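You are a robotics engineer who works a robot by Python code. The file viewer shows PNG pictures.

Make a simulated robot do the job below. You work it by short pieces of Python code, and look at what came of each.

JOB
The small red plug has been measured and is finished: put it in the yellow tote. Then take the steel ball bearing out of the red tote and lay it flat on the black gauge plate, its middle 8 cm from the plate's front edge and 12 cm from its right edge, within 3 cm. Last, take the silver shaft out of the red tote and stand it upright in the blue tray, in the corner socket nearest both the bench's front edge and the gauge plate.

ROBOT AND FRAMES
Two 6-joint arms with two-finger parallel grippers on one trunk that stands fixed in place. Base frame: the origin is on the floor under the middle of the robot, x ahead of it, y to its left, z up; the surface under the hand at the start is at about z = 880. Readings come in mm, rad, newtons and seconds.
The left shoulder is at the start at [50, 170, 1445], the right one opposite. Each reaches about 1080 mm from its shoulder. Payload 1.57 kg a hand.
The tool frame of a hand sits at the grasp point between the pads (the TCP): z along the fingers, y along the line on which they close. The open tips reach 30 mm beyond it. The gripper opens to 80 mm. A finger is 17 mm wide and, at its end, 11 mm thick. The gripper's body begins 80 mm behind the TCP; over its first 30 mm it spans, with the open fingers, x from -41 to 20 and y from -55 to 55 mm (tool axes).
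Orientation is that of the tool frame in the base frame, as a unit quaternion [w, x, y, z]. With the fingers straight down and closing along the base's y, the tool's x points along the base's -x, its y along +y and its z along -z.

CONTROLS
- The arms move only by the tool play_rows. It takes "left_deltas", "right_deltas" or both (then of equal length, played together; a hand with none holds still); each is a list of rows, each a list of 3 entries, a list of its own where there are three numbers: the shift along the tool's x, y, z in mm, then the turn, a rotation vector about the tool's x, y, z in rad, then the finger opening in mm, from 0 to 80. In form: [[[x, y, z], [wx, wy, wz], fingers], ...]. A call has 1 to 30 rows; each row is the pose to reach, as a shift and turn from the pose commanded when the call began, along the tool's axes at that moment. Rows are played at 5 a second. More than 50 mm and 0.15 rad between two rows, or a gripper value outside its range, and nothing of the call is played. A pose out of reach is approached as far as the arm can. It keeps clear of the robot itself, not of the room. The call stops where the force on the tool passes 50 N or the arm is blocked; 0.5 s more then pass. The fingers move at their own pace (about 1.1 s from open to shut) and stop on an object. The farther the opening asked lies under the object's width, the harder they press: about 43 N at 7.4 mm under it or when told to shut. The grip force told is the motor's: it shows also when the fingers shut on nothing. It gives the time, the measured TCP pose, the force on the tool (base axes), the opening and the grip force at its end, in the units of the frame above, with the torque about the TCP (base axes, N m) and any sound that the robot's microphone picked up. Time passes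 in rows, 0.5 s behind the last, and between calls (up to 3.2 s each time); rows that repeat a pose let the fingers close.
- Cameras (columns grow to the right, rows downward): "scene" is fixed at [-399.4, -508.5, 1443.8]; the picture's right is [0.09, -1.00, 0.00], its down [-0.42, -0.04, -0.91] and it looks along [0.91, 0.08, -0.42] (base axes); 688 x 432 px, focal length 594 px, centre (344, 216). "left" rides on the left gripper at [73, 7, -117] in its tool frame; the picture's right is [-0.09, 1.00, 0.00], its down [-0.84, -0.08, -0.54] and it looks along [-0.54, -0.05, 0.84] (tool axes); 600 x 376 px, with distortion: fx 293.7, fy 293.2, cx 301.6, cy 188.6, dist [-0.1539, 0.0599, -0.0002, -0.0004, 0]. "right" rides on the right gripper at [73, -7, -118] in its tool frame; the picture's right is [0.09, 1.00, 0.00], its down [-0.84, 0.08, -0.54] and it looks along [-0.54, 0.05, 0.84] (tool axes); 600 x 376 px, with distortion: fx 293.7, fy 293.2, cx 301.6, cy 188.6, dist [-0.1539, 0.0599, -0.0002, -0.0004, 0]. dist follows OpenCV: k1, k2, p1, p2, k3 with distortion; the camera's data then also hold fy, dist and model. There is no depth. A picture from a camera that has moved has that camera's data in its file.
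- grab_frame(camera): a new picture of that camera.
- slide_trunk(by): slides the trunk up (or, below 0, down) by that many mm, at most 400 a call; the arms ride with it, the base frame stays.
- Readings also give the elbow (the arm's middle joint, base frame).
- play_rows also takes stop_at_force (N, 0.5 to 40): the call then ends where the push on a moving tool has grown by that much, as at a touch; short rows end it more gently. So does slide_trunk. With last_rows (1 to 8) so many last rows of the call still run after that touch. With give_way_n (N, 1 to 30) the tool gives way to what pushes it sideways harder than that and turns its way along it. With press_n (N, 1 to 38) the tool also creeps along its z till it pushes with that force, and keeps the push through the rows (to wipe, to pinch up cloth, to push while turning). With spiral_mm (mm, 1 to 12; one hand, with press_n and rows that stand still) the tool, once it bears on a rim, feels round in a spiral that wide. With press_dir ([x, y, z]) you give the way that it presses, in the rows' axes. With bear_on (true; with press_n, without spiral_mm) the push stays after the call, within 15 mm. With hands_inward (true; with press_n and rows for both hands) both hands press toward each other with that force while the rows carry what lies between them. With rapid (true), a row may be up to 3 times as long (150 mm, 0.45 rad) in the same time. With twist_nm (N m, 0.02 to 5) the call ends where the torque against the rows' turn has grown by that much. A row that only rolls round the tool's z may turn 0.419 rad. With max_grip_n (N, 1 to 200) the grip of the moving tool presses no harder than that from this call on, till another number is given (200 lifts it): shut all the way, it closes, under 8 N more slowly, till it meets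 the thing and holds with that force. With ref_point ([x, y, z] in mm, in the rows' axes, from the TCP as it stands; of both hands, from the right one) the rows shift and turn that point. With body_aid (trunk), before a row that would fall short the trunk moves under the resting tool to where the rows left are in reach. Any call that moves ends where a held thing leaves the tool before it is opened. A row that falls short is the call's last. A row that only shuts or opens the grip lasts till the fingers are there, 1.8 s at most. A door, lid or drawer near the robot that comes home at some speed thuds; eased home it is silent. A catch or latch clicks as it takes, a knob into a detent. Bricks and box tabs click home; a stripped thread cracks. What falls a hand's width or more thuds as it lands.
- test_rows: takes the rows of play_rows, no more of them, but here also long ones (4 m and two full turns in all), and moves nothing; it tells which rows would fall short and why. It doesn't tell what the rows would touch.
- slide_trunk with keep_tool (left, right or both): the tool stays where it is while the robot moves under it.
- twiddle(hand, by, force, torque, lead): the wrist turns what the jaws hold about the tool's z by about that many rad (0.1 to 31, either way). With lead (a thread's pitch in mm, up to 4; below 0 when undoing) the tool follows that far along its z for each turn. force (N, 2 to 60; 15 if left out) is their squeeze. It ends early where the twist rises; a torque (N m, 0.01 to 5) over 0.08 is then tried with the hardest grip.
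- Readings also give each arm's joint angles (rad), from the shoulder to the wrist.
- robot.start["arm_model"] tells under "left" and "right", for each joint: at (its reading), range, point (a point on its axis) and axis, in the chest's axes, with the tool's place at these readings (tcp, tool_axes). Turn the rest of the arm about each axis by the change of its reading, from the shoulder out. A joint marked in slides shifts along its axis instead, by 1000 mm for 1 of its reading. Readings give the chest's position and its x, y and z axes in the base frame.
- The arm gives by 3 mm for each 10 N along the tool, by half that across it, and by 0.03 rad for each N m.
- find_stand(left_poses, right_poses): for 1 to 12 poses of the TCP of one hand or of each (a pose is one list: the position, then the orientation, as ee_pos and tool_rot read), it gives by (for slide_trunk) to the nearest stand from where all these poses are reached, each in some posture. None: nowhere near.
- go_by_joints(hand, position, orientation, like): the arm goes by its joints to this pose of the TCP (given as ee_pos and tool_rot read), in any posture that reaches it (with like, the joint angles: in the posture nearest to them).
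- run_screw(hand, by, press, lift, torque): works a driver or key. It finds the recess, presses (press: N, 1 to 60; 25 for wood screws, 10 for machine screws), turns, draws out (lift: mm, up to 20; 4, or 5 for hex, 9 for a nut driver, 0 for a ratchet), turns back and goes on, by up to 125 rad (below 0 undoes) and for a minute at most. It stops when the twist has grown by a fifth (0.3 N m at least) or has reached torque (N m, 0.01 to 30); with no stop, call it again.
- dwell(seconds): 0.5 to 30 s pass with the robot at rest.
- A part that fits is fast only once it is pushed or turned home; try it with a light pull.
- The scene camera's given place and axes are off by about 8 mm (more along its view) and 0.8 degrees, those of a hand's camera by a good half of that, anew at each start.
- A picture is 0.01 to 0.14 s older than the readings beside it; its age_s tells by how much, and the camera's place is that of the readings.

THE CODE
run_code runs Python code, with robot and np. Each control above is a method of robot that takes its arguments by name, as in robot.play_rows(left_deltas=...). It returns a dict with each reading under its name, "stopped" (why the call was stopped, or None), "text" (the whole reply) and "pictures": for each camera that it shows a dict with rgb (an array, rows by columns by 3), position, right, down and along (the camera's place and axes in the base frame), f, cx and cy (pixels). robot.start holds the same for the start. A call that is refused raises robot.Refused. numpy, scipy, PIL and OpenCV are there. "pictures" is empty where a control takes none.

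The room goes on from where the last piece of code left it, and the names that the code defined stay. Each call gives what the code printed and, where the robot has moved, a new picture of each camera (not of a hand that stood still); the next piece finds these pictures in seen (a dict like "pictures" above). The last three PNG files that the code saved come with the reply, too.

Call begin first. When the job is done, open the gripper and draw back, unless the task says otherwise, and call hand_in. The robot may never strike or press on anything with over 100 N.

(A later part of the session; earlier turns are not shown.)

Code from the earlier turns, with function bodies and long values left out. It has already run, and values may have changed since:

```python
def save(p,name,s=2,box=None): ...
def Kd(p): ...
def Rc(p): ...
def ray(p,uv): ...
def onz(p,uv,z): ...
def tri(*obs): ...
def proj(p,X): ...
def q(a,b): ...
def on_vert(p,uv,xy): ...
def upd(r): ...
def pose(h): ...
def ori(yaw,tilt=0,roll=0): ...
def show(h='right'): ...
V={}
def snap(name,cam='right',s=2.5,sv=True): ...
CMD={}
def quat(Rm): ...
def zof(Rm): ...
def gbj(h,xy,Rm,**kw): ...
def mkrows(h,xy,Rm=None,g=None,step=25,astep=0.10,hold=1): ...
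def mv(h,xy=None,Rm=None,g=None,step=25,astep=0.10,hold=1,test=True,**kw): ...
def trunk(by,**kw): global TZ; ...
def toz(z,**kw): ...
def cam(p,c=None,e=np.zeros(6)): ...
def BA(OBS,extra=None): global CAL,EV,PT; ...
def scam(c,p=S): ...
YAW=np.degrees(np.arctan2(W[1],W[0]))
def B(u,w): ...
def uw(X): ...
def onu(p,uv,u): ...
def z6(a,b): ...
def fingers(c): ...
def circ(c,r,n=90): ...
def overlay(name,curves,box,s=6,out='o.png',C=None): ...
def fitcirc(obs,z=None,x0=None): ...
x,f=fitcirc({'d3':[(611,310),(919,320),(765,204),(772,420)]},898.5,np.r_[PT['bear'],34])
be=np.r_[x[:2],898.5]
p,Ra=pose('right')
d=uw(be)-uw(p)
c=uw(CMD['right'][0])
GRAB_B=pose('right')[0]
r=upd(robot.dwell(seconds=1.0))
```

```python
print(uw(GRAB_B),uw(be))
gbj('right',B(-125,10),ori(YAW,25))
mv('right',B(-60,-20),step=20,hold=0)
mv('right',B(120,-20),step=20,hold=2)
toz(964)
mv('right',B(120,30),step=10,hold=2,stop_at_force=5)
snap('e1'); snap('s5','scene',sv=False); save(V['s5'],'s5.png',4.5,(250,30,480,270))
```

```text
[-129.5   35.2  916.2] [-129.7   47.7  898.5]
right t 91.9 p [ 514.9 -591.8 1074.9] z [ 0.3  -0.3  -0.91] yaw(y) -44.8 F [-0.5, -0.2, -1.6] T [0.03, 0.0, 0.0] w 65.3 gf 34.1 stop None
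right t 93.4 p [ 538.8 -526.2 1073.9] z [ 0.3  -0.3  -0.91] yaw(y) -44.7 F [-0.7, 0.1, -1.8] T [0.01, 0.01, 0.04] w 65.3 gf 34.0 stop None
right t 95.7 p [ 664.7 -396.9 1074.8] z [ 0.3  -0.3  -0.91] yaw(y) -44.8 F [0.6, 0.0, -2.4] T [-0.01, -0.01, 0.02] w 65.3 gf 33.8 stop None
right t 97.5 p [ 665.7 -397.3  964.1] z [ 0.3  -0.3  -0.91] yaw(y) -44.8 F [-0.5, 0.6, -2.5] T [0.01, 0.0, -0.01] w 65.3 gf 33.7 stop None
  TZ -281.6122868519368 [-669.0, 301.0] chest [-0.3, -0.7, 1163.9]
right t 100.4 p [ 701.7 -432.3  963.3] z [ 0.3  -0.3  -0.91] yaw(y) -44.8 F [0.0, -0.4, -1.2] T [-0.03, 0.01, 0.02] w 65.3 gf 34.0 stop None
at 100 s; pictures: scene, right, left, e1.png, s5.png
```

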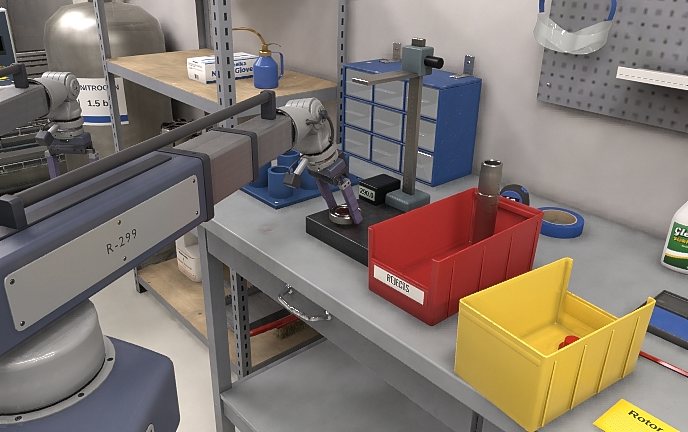

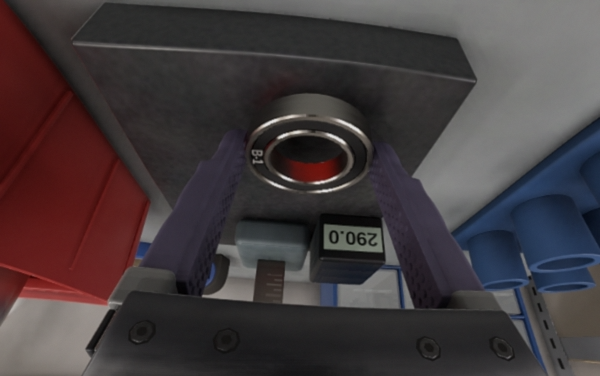

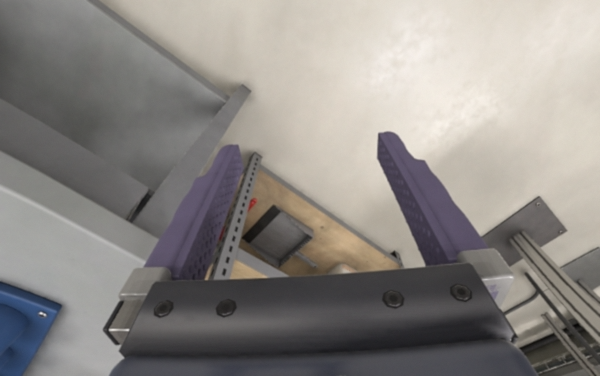

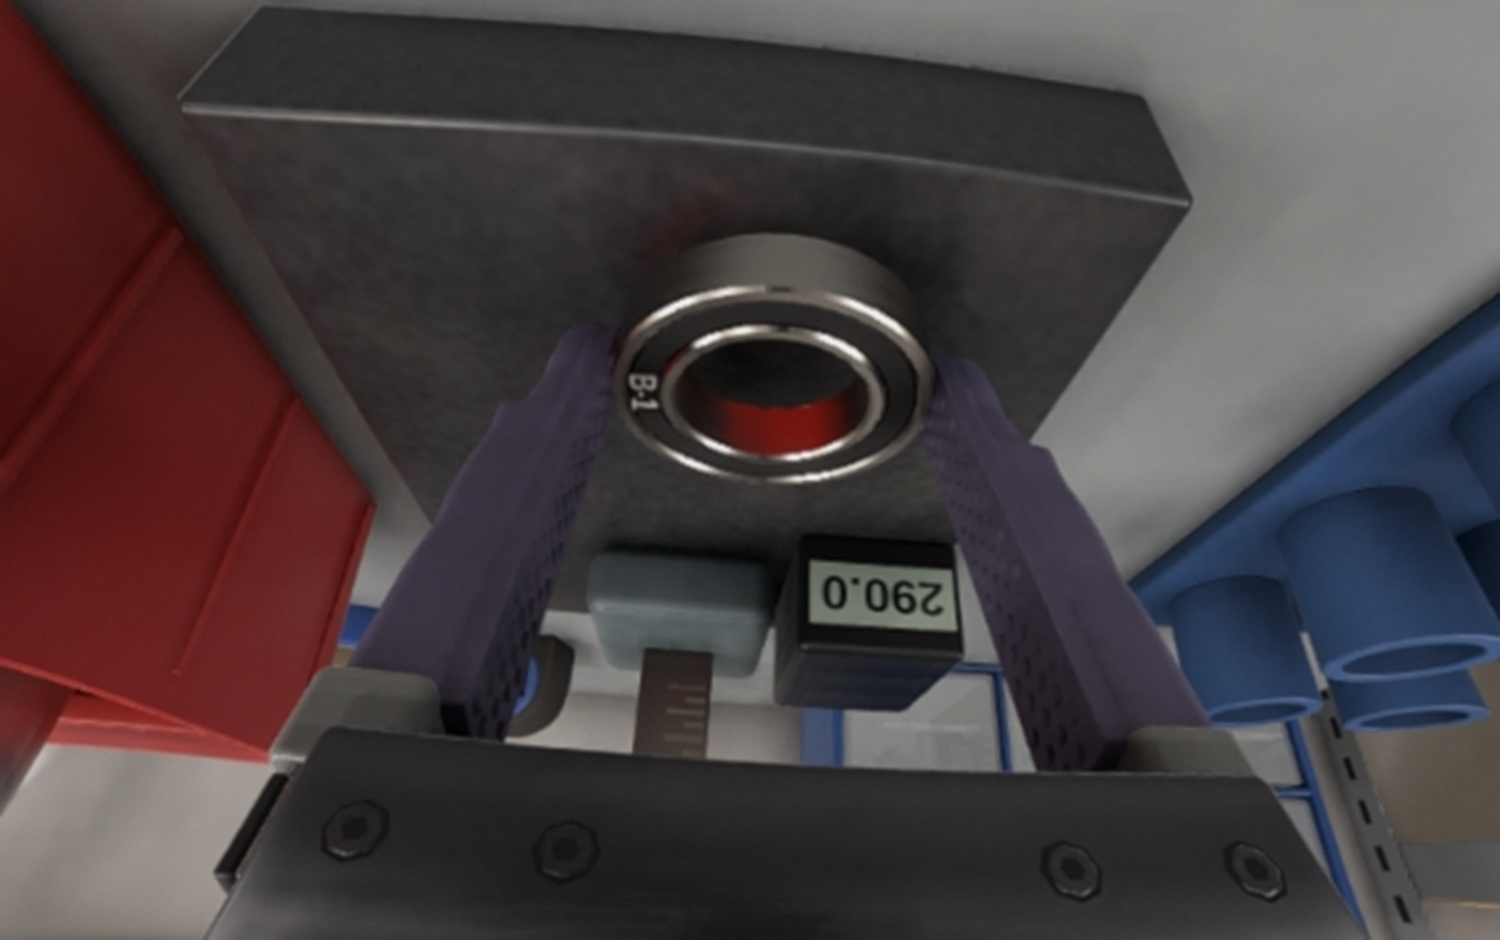

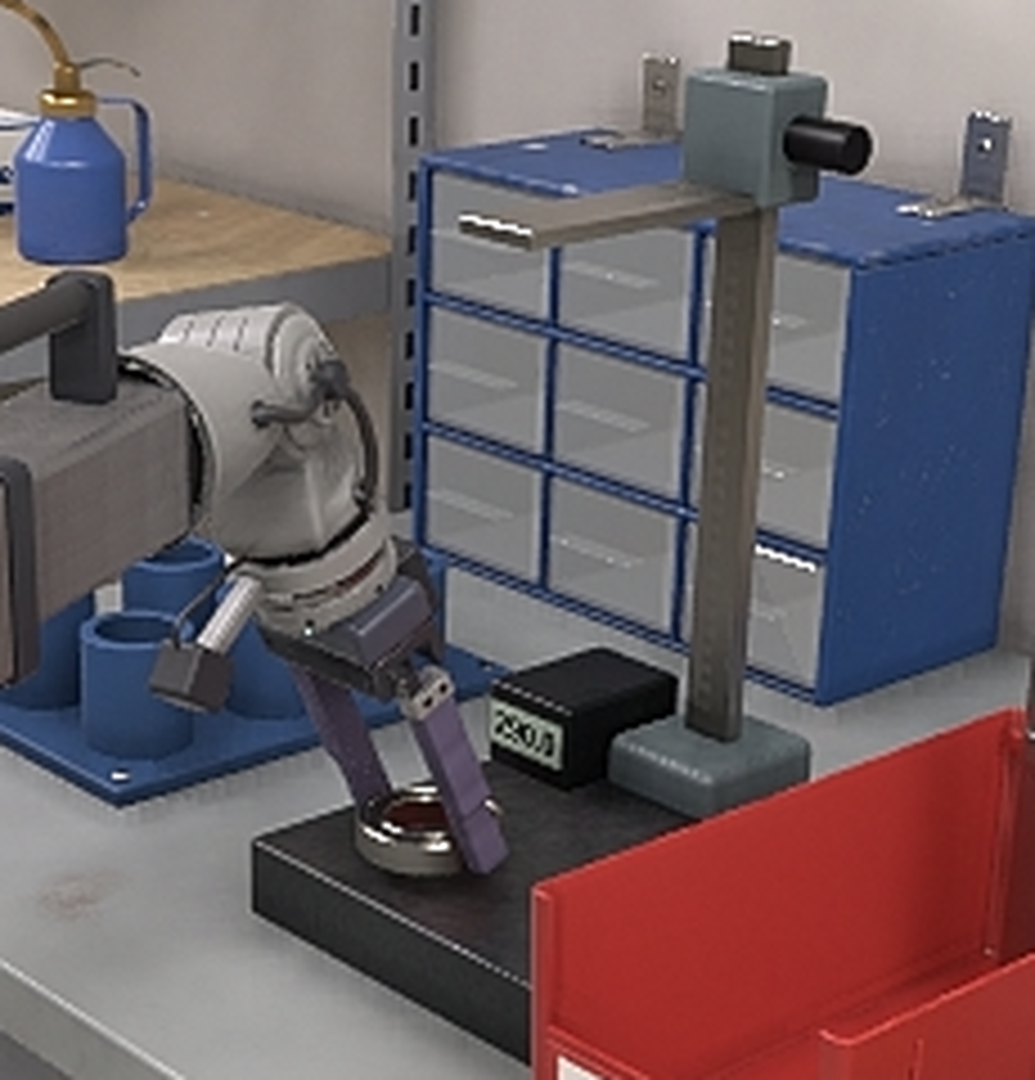

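```python
mv('right',B(120,68),step=8,hold=2,stop_at_force=5)
r=toz(946,stop_at_force=4)
snap('e2'); snap('s5','scene',sv=False); save(V['s5'],'s5.png',4.5,(250,30,480,270))
```

```text
right t 102.5 p [ 727.5 -458.7  963.6] z [ 0.3  -0.3  -0.91] yaw(y) -44.8 F [0.0, 0.5, -2.1] T [-0.01, 0.0, 0.02] w 65.3 gf 33.8 stop None
right t 104.1 p [ 727.2 -458.6  952.1] z [ 0.3 -0.3 -0.9] yaw(y) -44.8 F [0.8, 0.5, 0.4] T [-0.11, -0.05, 0.02] w 65.3 gf 34.3 stop the force on the tool changed by as much as was asked; the commanded pose is now the measured one
  TZ -292.6122868519368 [-658.0, 312.0] chest [1.3, -0.6, 1151.2]
at 104 s; pictures: scene, right, left, e2.png, s5.png
```

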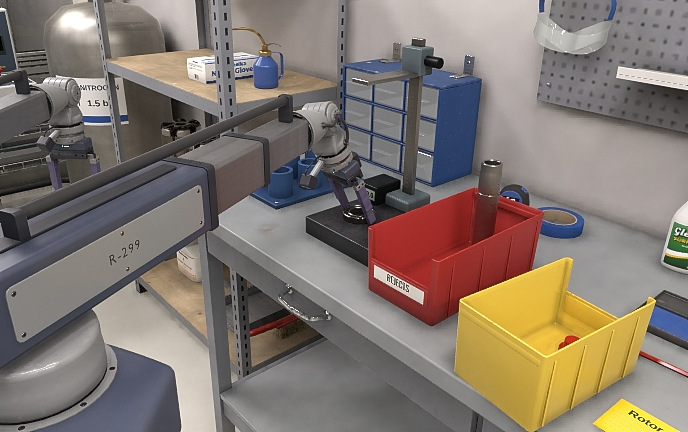

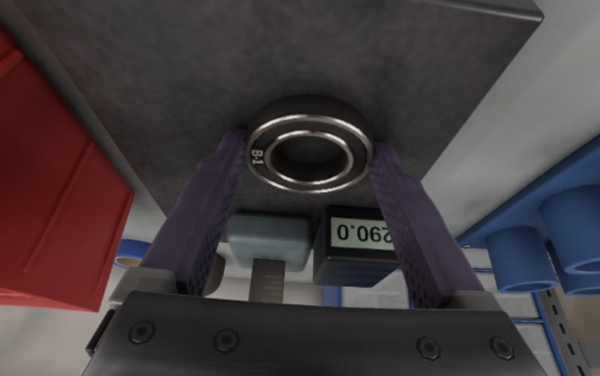

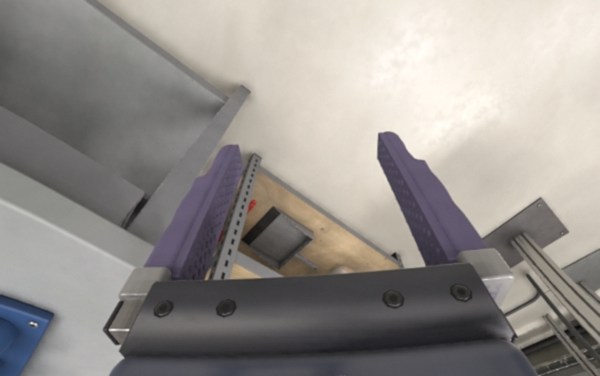

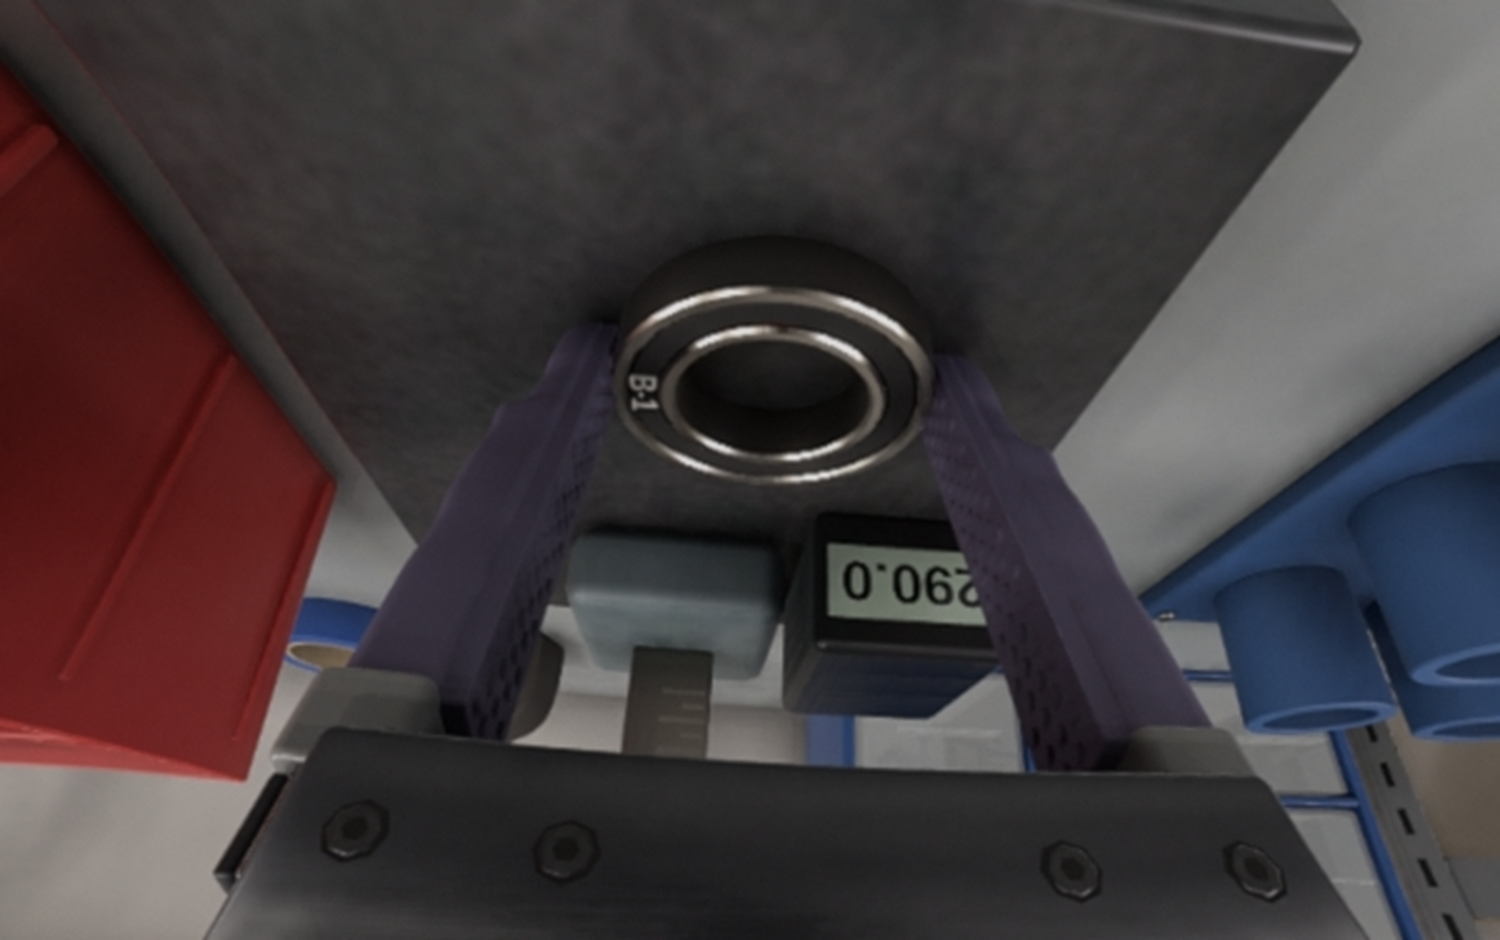

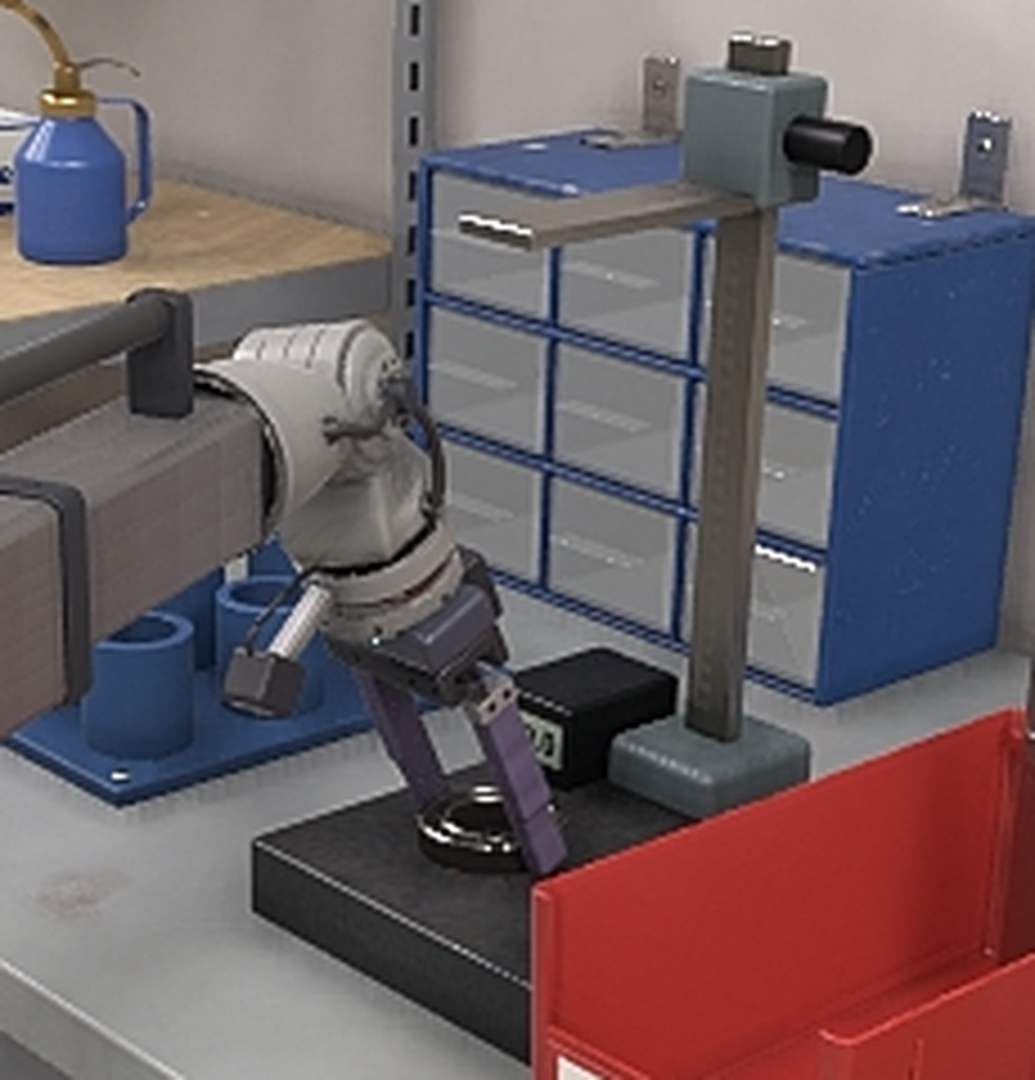

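```python
mv('right',g=80,hold=3,test=False)
trunk(10,stop_at_force=6)
for w in (45,20,-5):
    mv('right',B(120,w),step=13,hold=0)
mv('right',B(120,-30),step=13,hold=1)
toz(1090)
gbj('right',B(115,-45),ori(YAW,20))
mv('right',B(100,-70),ori(YAW,0),hold=3)
snap('e3')
```

```text
right t 105.5 p [ 727.4 -458.4  952.1] z [ 0.3  -0.3  -0.91] yaw(y) -44.8 F [-1.1, 0.2, -0.1] T [0.02, -0.01, -0.02] w 80.0 gf 0.1 stop None
right t 106.7 p [ 728.2 -457.4  960.8] z [ 0.3  -0.3  -0.91] yaw(y) -44.8 F [0.2, 0.9, -1.2] T [-0.03, -0.05, 0.01] w 80.0 gf 0.1 stop None
  TZ -282.6122868519368 [-668.0, 302.0] chest [1.2, -0.3, 1162.2]
right t 107.5 p [ 711.9 -440.5  961.2] z [ 0.3  -0.3  -0.91] yaw(y) -44.7 F [0.7, 0.0, 0.3] T [0.05, 0.01, -0.02] w 80.0 gf 0.1 stop None
right t 108.3 p [ 694.5 -425.3  962.3] z [ 0.3  -0.3  -0.91] yaw(y) -44.8 F [-0.1, 0.1, 0.0] T [0.0, -0.01, 0.0] w 80.0 gf 0.0 stop None
right t 109.5 p [ 676.1 -406.7  962.5] z [ 0.3  -0.3  -0.91] yaw(y) -44.8 F [0.7, 0.2, 0.0] T [-0.02, -0.01, -0.03] w 80.0 gf 0.1 stop None
right t 110.3 p [ 658.7 -388.3  963.1] z [ 0.3  -0.3  -0.91] yaw(y) -44.7 F [0.3, -0.6, -0.2] T [0.01, -0.01, 0.01] w 80.0 gf 0.1 stop None
right t 112.4 p [ 658.7 -389.7 1089.1] z [ 0.3  -0.3  -0.91] yaw(y) -44.8 F [-0.5, -1.2, -1.2] T [0.02, -0.04, -0.01] w 80.0 gf 0.1 stop None
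  TZ -155.61228685193691 [-795.0, 175.0] chest [1.2, -0.6, 1288.1]
right t 113.1 p [ 642.8 -382.5 1080.8] z [ 0.24 -0.24 -0.94] yaw(y) -44.8 F [0.0, -0.8, 0.6] T [0.05, 0.01, 0.01] w 80.0 gf 0.1 stop None
right t 114.5 p [ 614.8 -375.2 1067.7] z [ 0. -0. -1.] yaw(y) -44.8 F [0.6, -0.6, 0.9] T [0.04, 0.01, 0.01] w 80.0 gf 0.0 stop None
at 115 s; pictures: scene, right, left, e3.png
```

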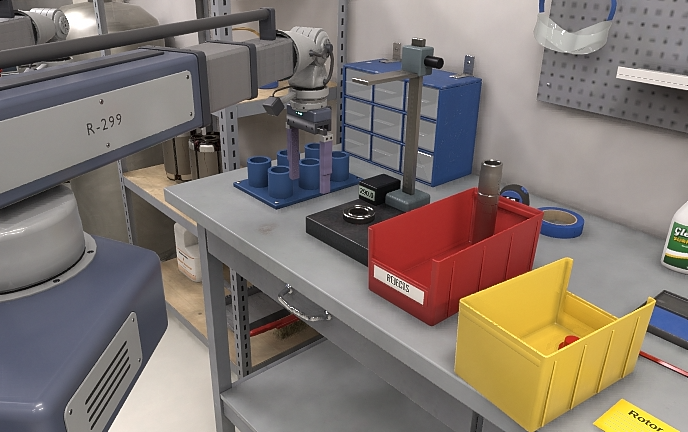

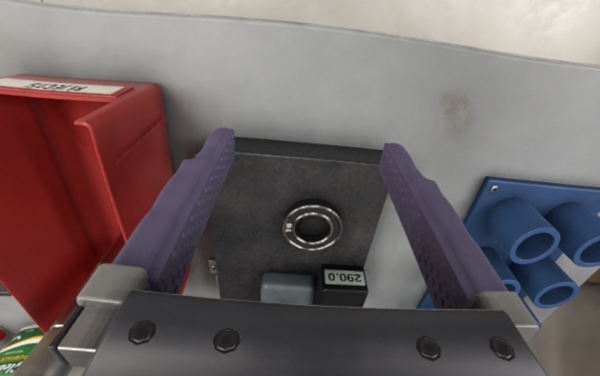

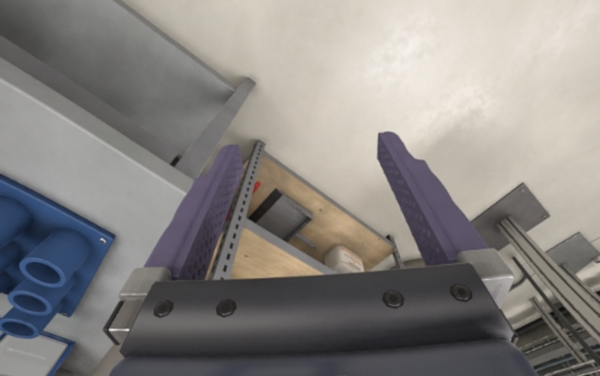

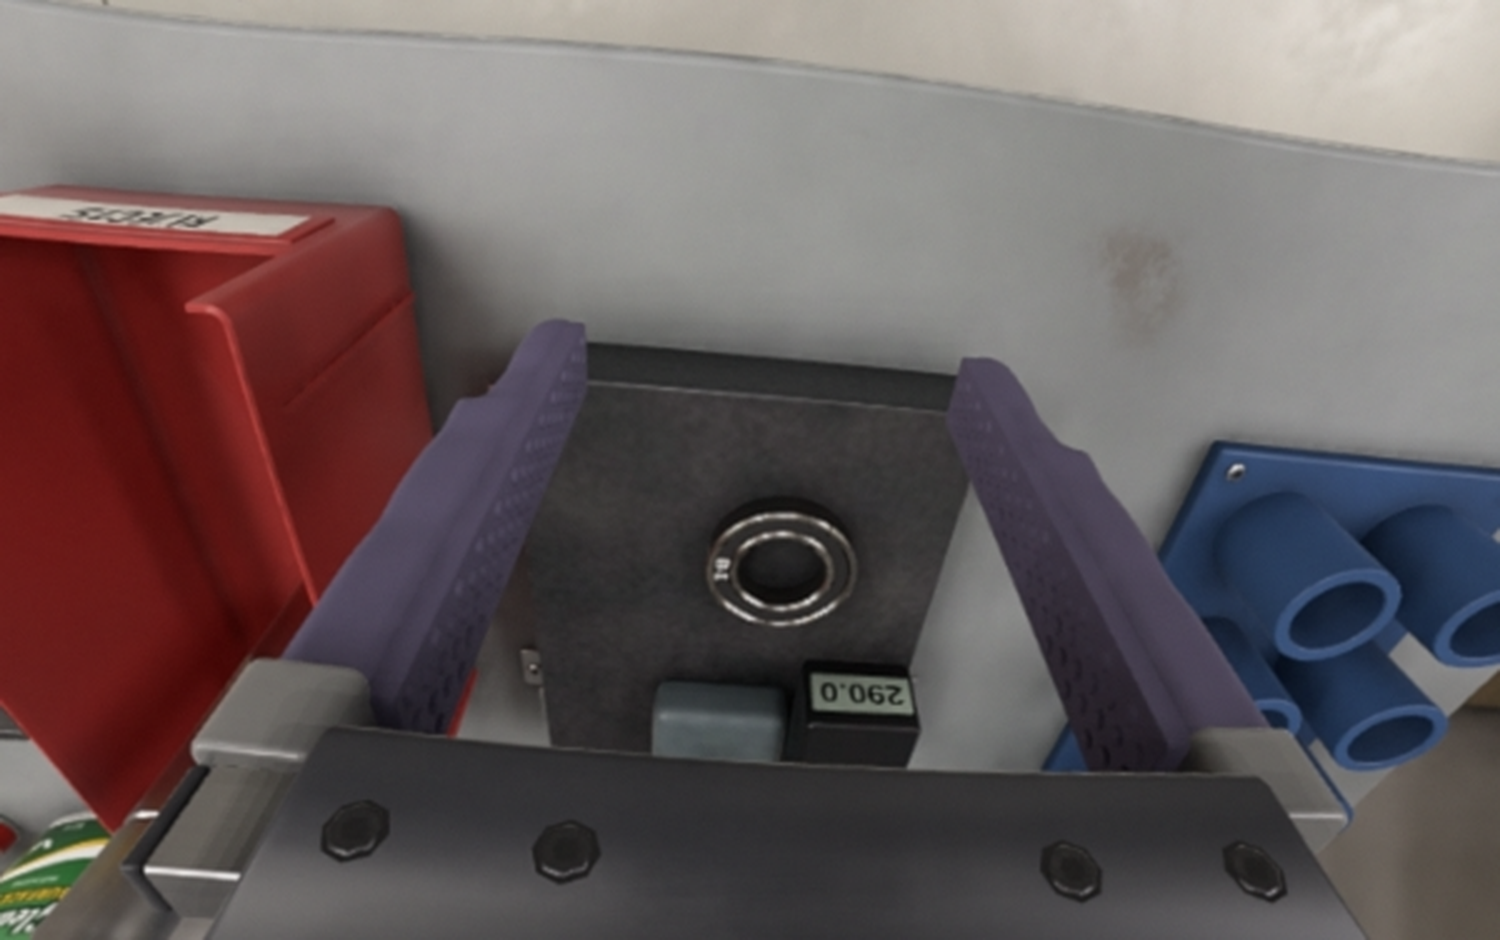

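```python
x,f=fitcirc({'e3':[(706,567),(858,572),(782,508),(780,628)]},934,np.r_[B(120,80),934,34]); print('bearing',uw(x[:2]),x[3],f)
print('front edge',uw(onz(cam('e3'),q(600,382),919)),uw(onz(cam('e3'),q(930,408),919)),'right edge',uw(onz(cam('e3'),q(530,560),919)),uw(onz(cam('e3'),q(551,740),919)))
toz(1170)
mv('right',B(-130,-50),hold=0)
mv('right',B(-130.5,110),hold=3); snap('f1')
mv('right',B(-130.5,165.6),hold=3); snap('f2')
```

```text
bearing [122.  79.] 35.258047332456556 [-0.8 -0.8  0.9  0.8]
front edge [ 39.   -1.7 919. ] [174.7  -2.8 919. ] right edge [  2.3  97.5 919. ] [  1.2 241.6 919. ]
right t 116.2 p [ 614.8 -377.4 1169.1] z [ 0. -0. -1.] yaw(y) -44.8 F [-0.2, 0.2, 0.1] T [-0.02, 0.02, -0.01] w 80.0 gf 0.1 stop None
  TZ -55.0 [-895.0, 75.0] chest [1.0, -1.1, 1388.4]
right t 118.8 p [ 467.6 -557.6 1168.1] z [ 0. -0. -1.] yaw(y) -44.8 F [-1.6, 1.0, 0.4] T [0.01, -0.01, -0.04] w 80.0 gf 0.2 stop None
right t 120.8 p [ 581.2 -667.1 1168.8] z [ 0. -0. -1.] yaw(y) -44.8 F [-0.1, -0.2, 0.0] T [0.01, 0.02, -0.03] w 80.0 gf 0.0 stop None
right t 122.1 p [ 620.2 -705.4 1168.5] z [ 0. -0. -1.] yaw(y) -44.8 F [-0.5, 0.1, -0.3] T [-0.01, 0.0, 0.02] w 80.0 gf 0.1 stop None
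at 122 s; pictures: scene, right, left, f1.png, f2.png
```

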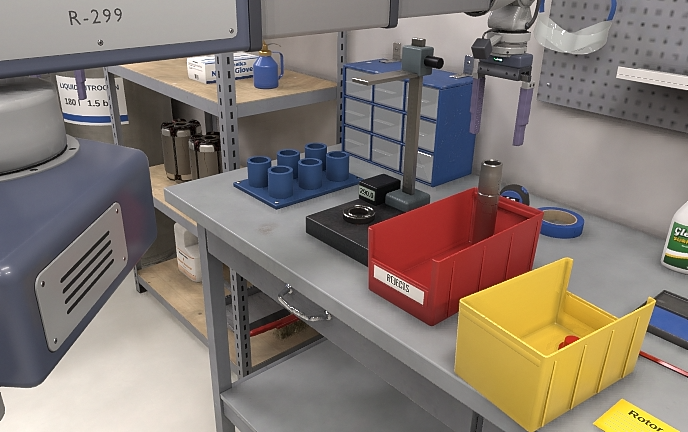

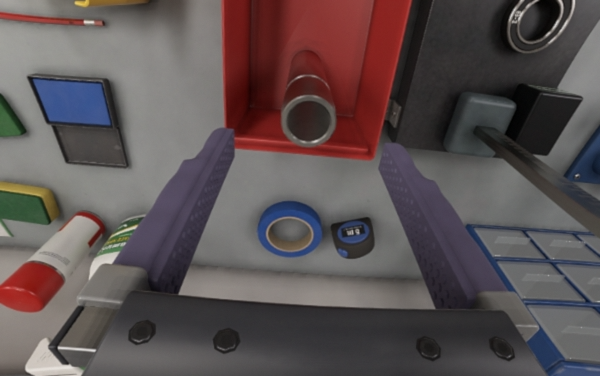

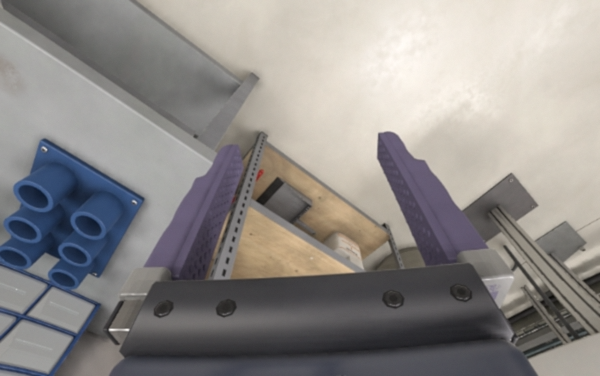

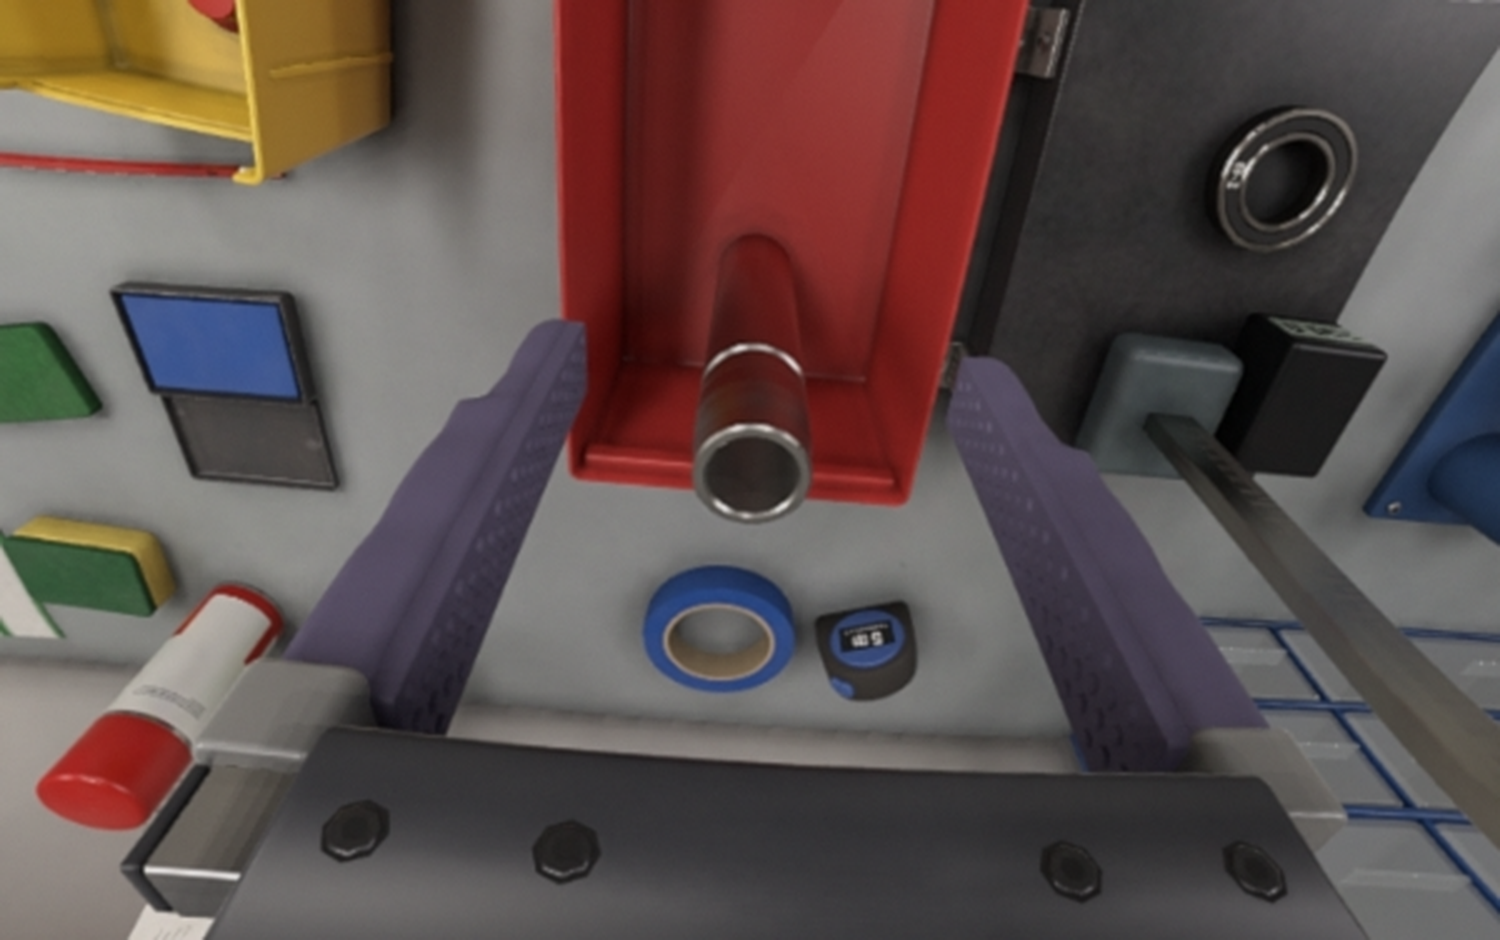

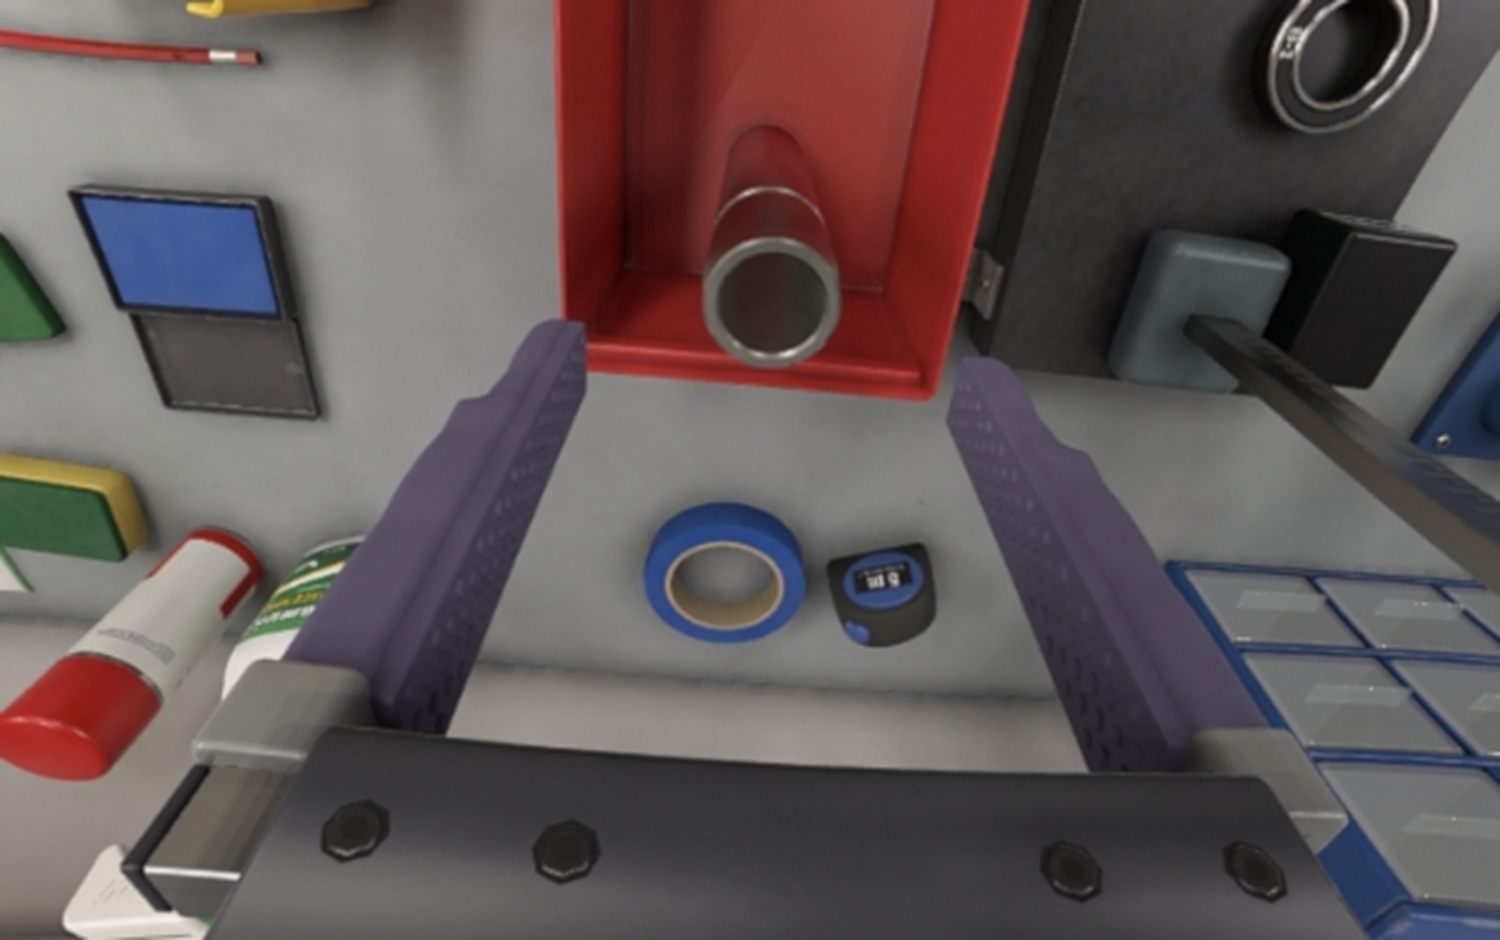

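```python
obs=dict(f1=[(693,472),(812,474),(753,423),(752,523)],f2=[(703,300),(841,303),(772,237),(772,367)],d1=[(674,714),(783,716),(728,697),(728,734)])
x,f=fitcirc(obs,None,np.r_[PT['shaft'],18]); print(x,uw(x[:3]),f)
x2,f=fitcirc({'f2':obs['f2']},x[2],x); print(x2,uw(x2[:3]),f)
SH=x2.copy()
p,Ra=pose('right'); print('in tool',Ra.T@(SH[:3]-p))
overlay('f2',[circ(SH,SH[3]),circ(np.r_[SH[:2],884.5],SH[3]),circ(np.r_[SH[:2],1035],SH[3])],(255,35,365,160),7,'o1.png')
s1=PT['sock1']
overlay('a9',[circ(s1,22),circ(s1,29)],(240,120,340,210),9,'o2.png')
```

```text
[ 622.12 -705.13 1094.51   19.13] [-129.5  166.5 1094.5] [-0.4 -0.5  0.6 -1.  -0.  -0.7 -1.1  0.4 -0.4  0.3  1.5  1.5]
[ 622.46 -705.89 1094.51   18.77] [-129.8  167.2 1094.5] [ 0.  0. -0. -0.]
in tool [-1.81  1.19 73.99]
at 122 s; pictures: o1.png, o2.png
```

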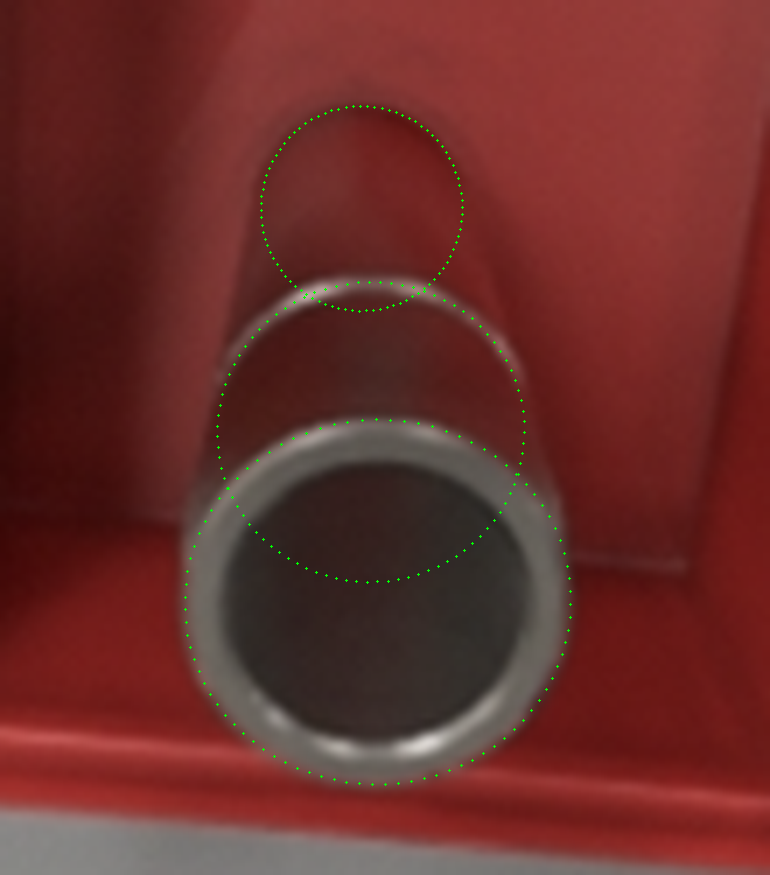

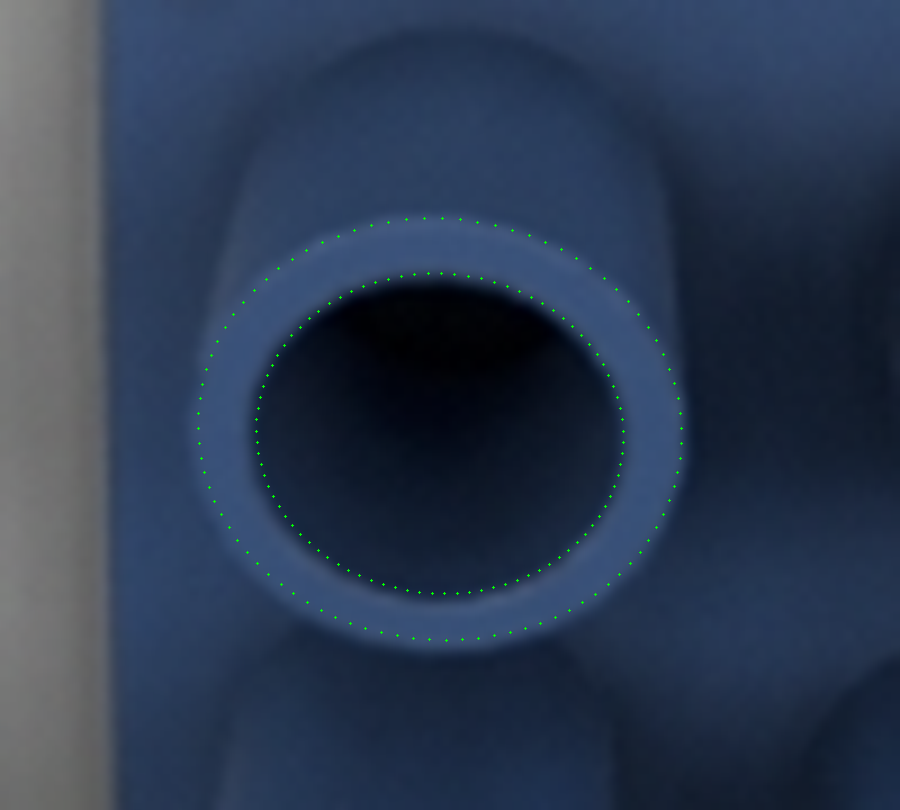

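```python
p,Ra=pose('right')
mv('right',CMD['right'][0][:2]+(SH[:2]-p[:2])*0.8,g=70,hold=2)
toz(1135)
toz(1105,stop_at_force=3)
snap('f3')
```

```text
right t 122.9 p [ 623.7 -705.6 1169. ] z [ 0.  0. -1.] yaw(y) -44.8 F [0.2, -0.1, -0.2] T [0.01, 0.03, -0.01] w 72.2 gf 0.1 stop None
right t 124.2 p [ 623.7 -704.8 1132.6] z [-0.  0. -1.] yaw(y) -44.8 F [0.7, 0.0, 0.2] T [0.0, -0.01, 0.02] w 69.5 gf 0.0 stop None
  TZ -90.0 [-860.0, 110.0] chest [1.2, 0.3, 1354.2]
right t 126.6 p [ 622.9 -705.7 1103.9] z [-0.  0. -1.] yaw(y) -44.8 F [0.0, -1.0, -0.4] T [-0.01, 0.01, -0.02] w 69.5 gf 0.2 stop None
  TZ -120.0 [-830.0, 140.0] chest [1.7, -1.0, 1324.8]
at 127 s; pictures: scene, right, left, f3.png
```

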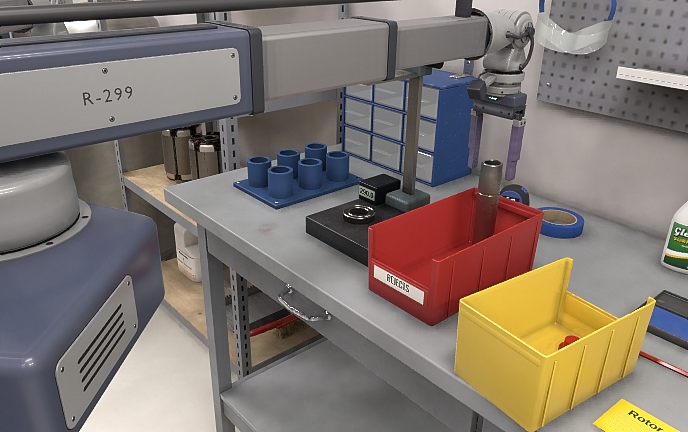

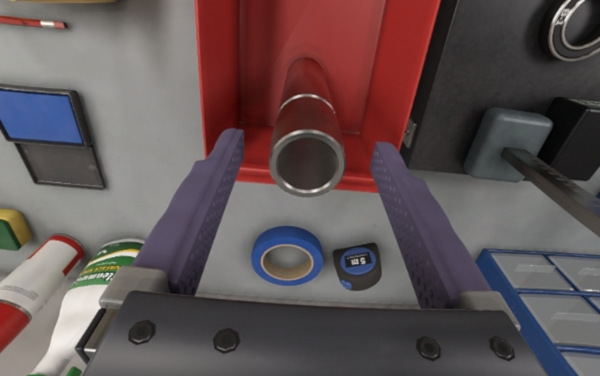

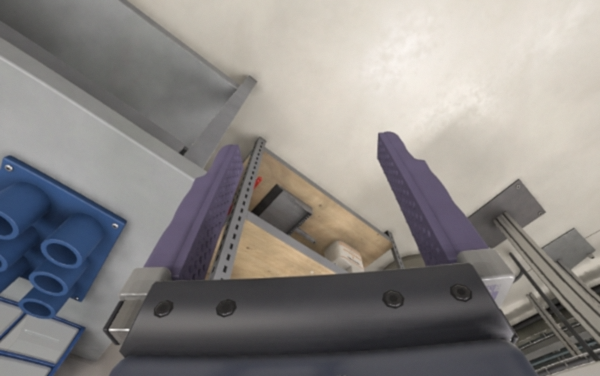

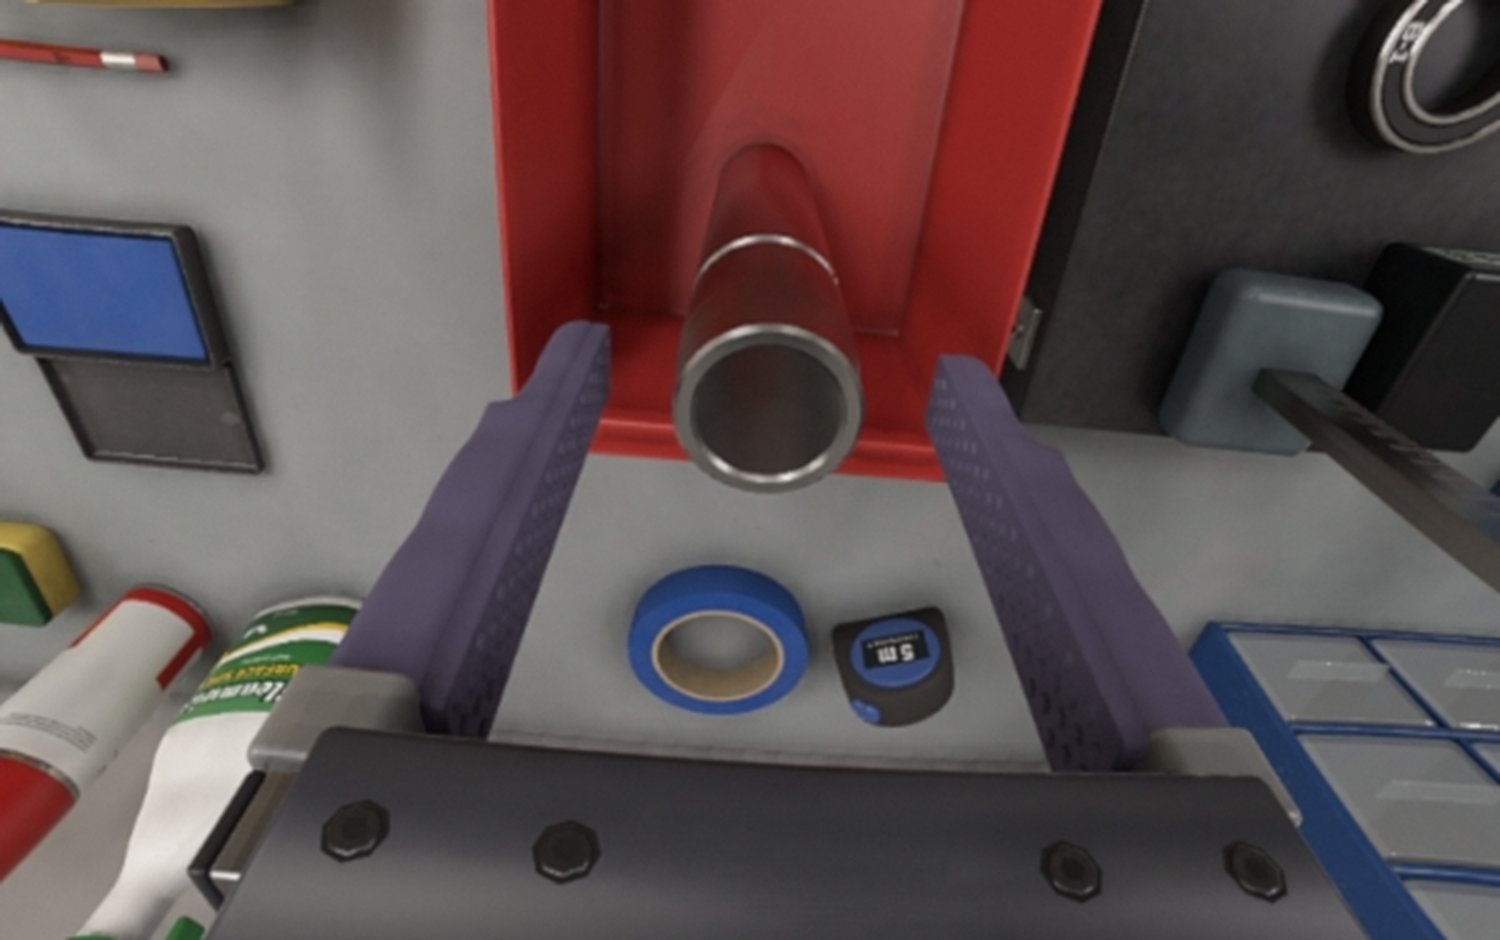

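```python
x3,f=fitcirc({'f3':[(673,403),(862,408),(768,323),(768,494)]},1094.5,SH)
p,Ra=pose('right'); print(x3,f,'in tool',Ra.T@(x3[:3]-p))
toz(1070,stop_at_force=3)
snap('f4')
```

```text
[ 621.94 -705.44 1094.51   18.63] [-0.3 -0.3  0.3  0.2] in tool [ 0.84 -0.48  9.39]
right t 129.5 p [ 622.6 -705.4 1067.7] z [-0.  0. -1.] yaw(y) -44.8 F [-0.7, 0.3, -0.6] T [0.03, 0.03, 0.01] w 69.5 gf 0.3 stop None
  TZ -155.0 [-795.0, 175.0] chest [1.2, -1.8, 1289.8]
at 129 s; pictures: scene, right, left, f4.png
```

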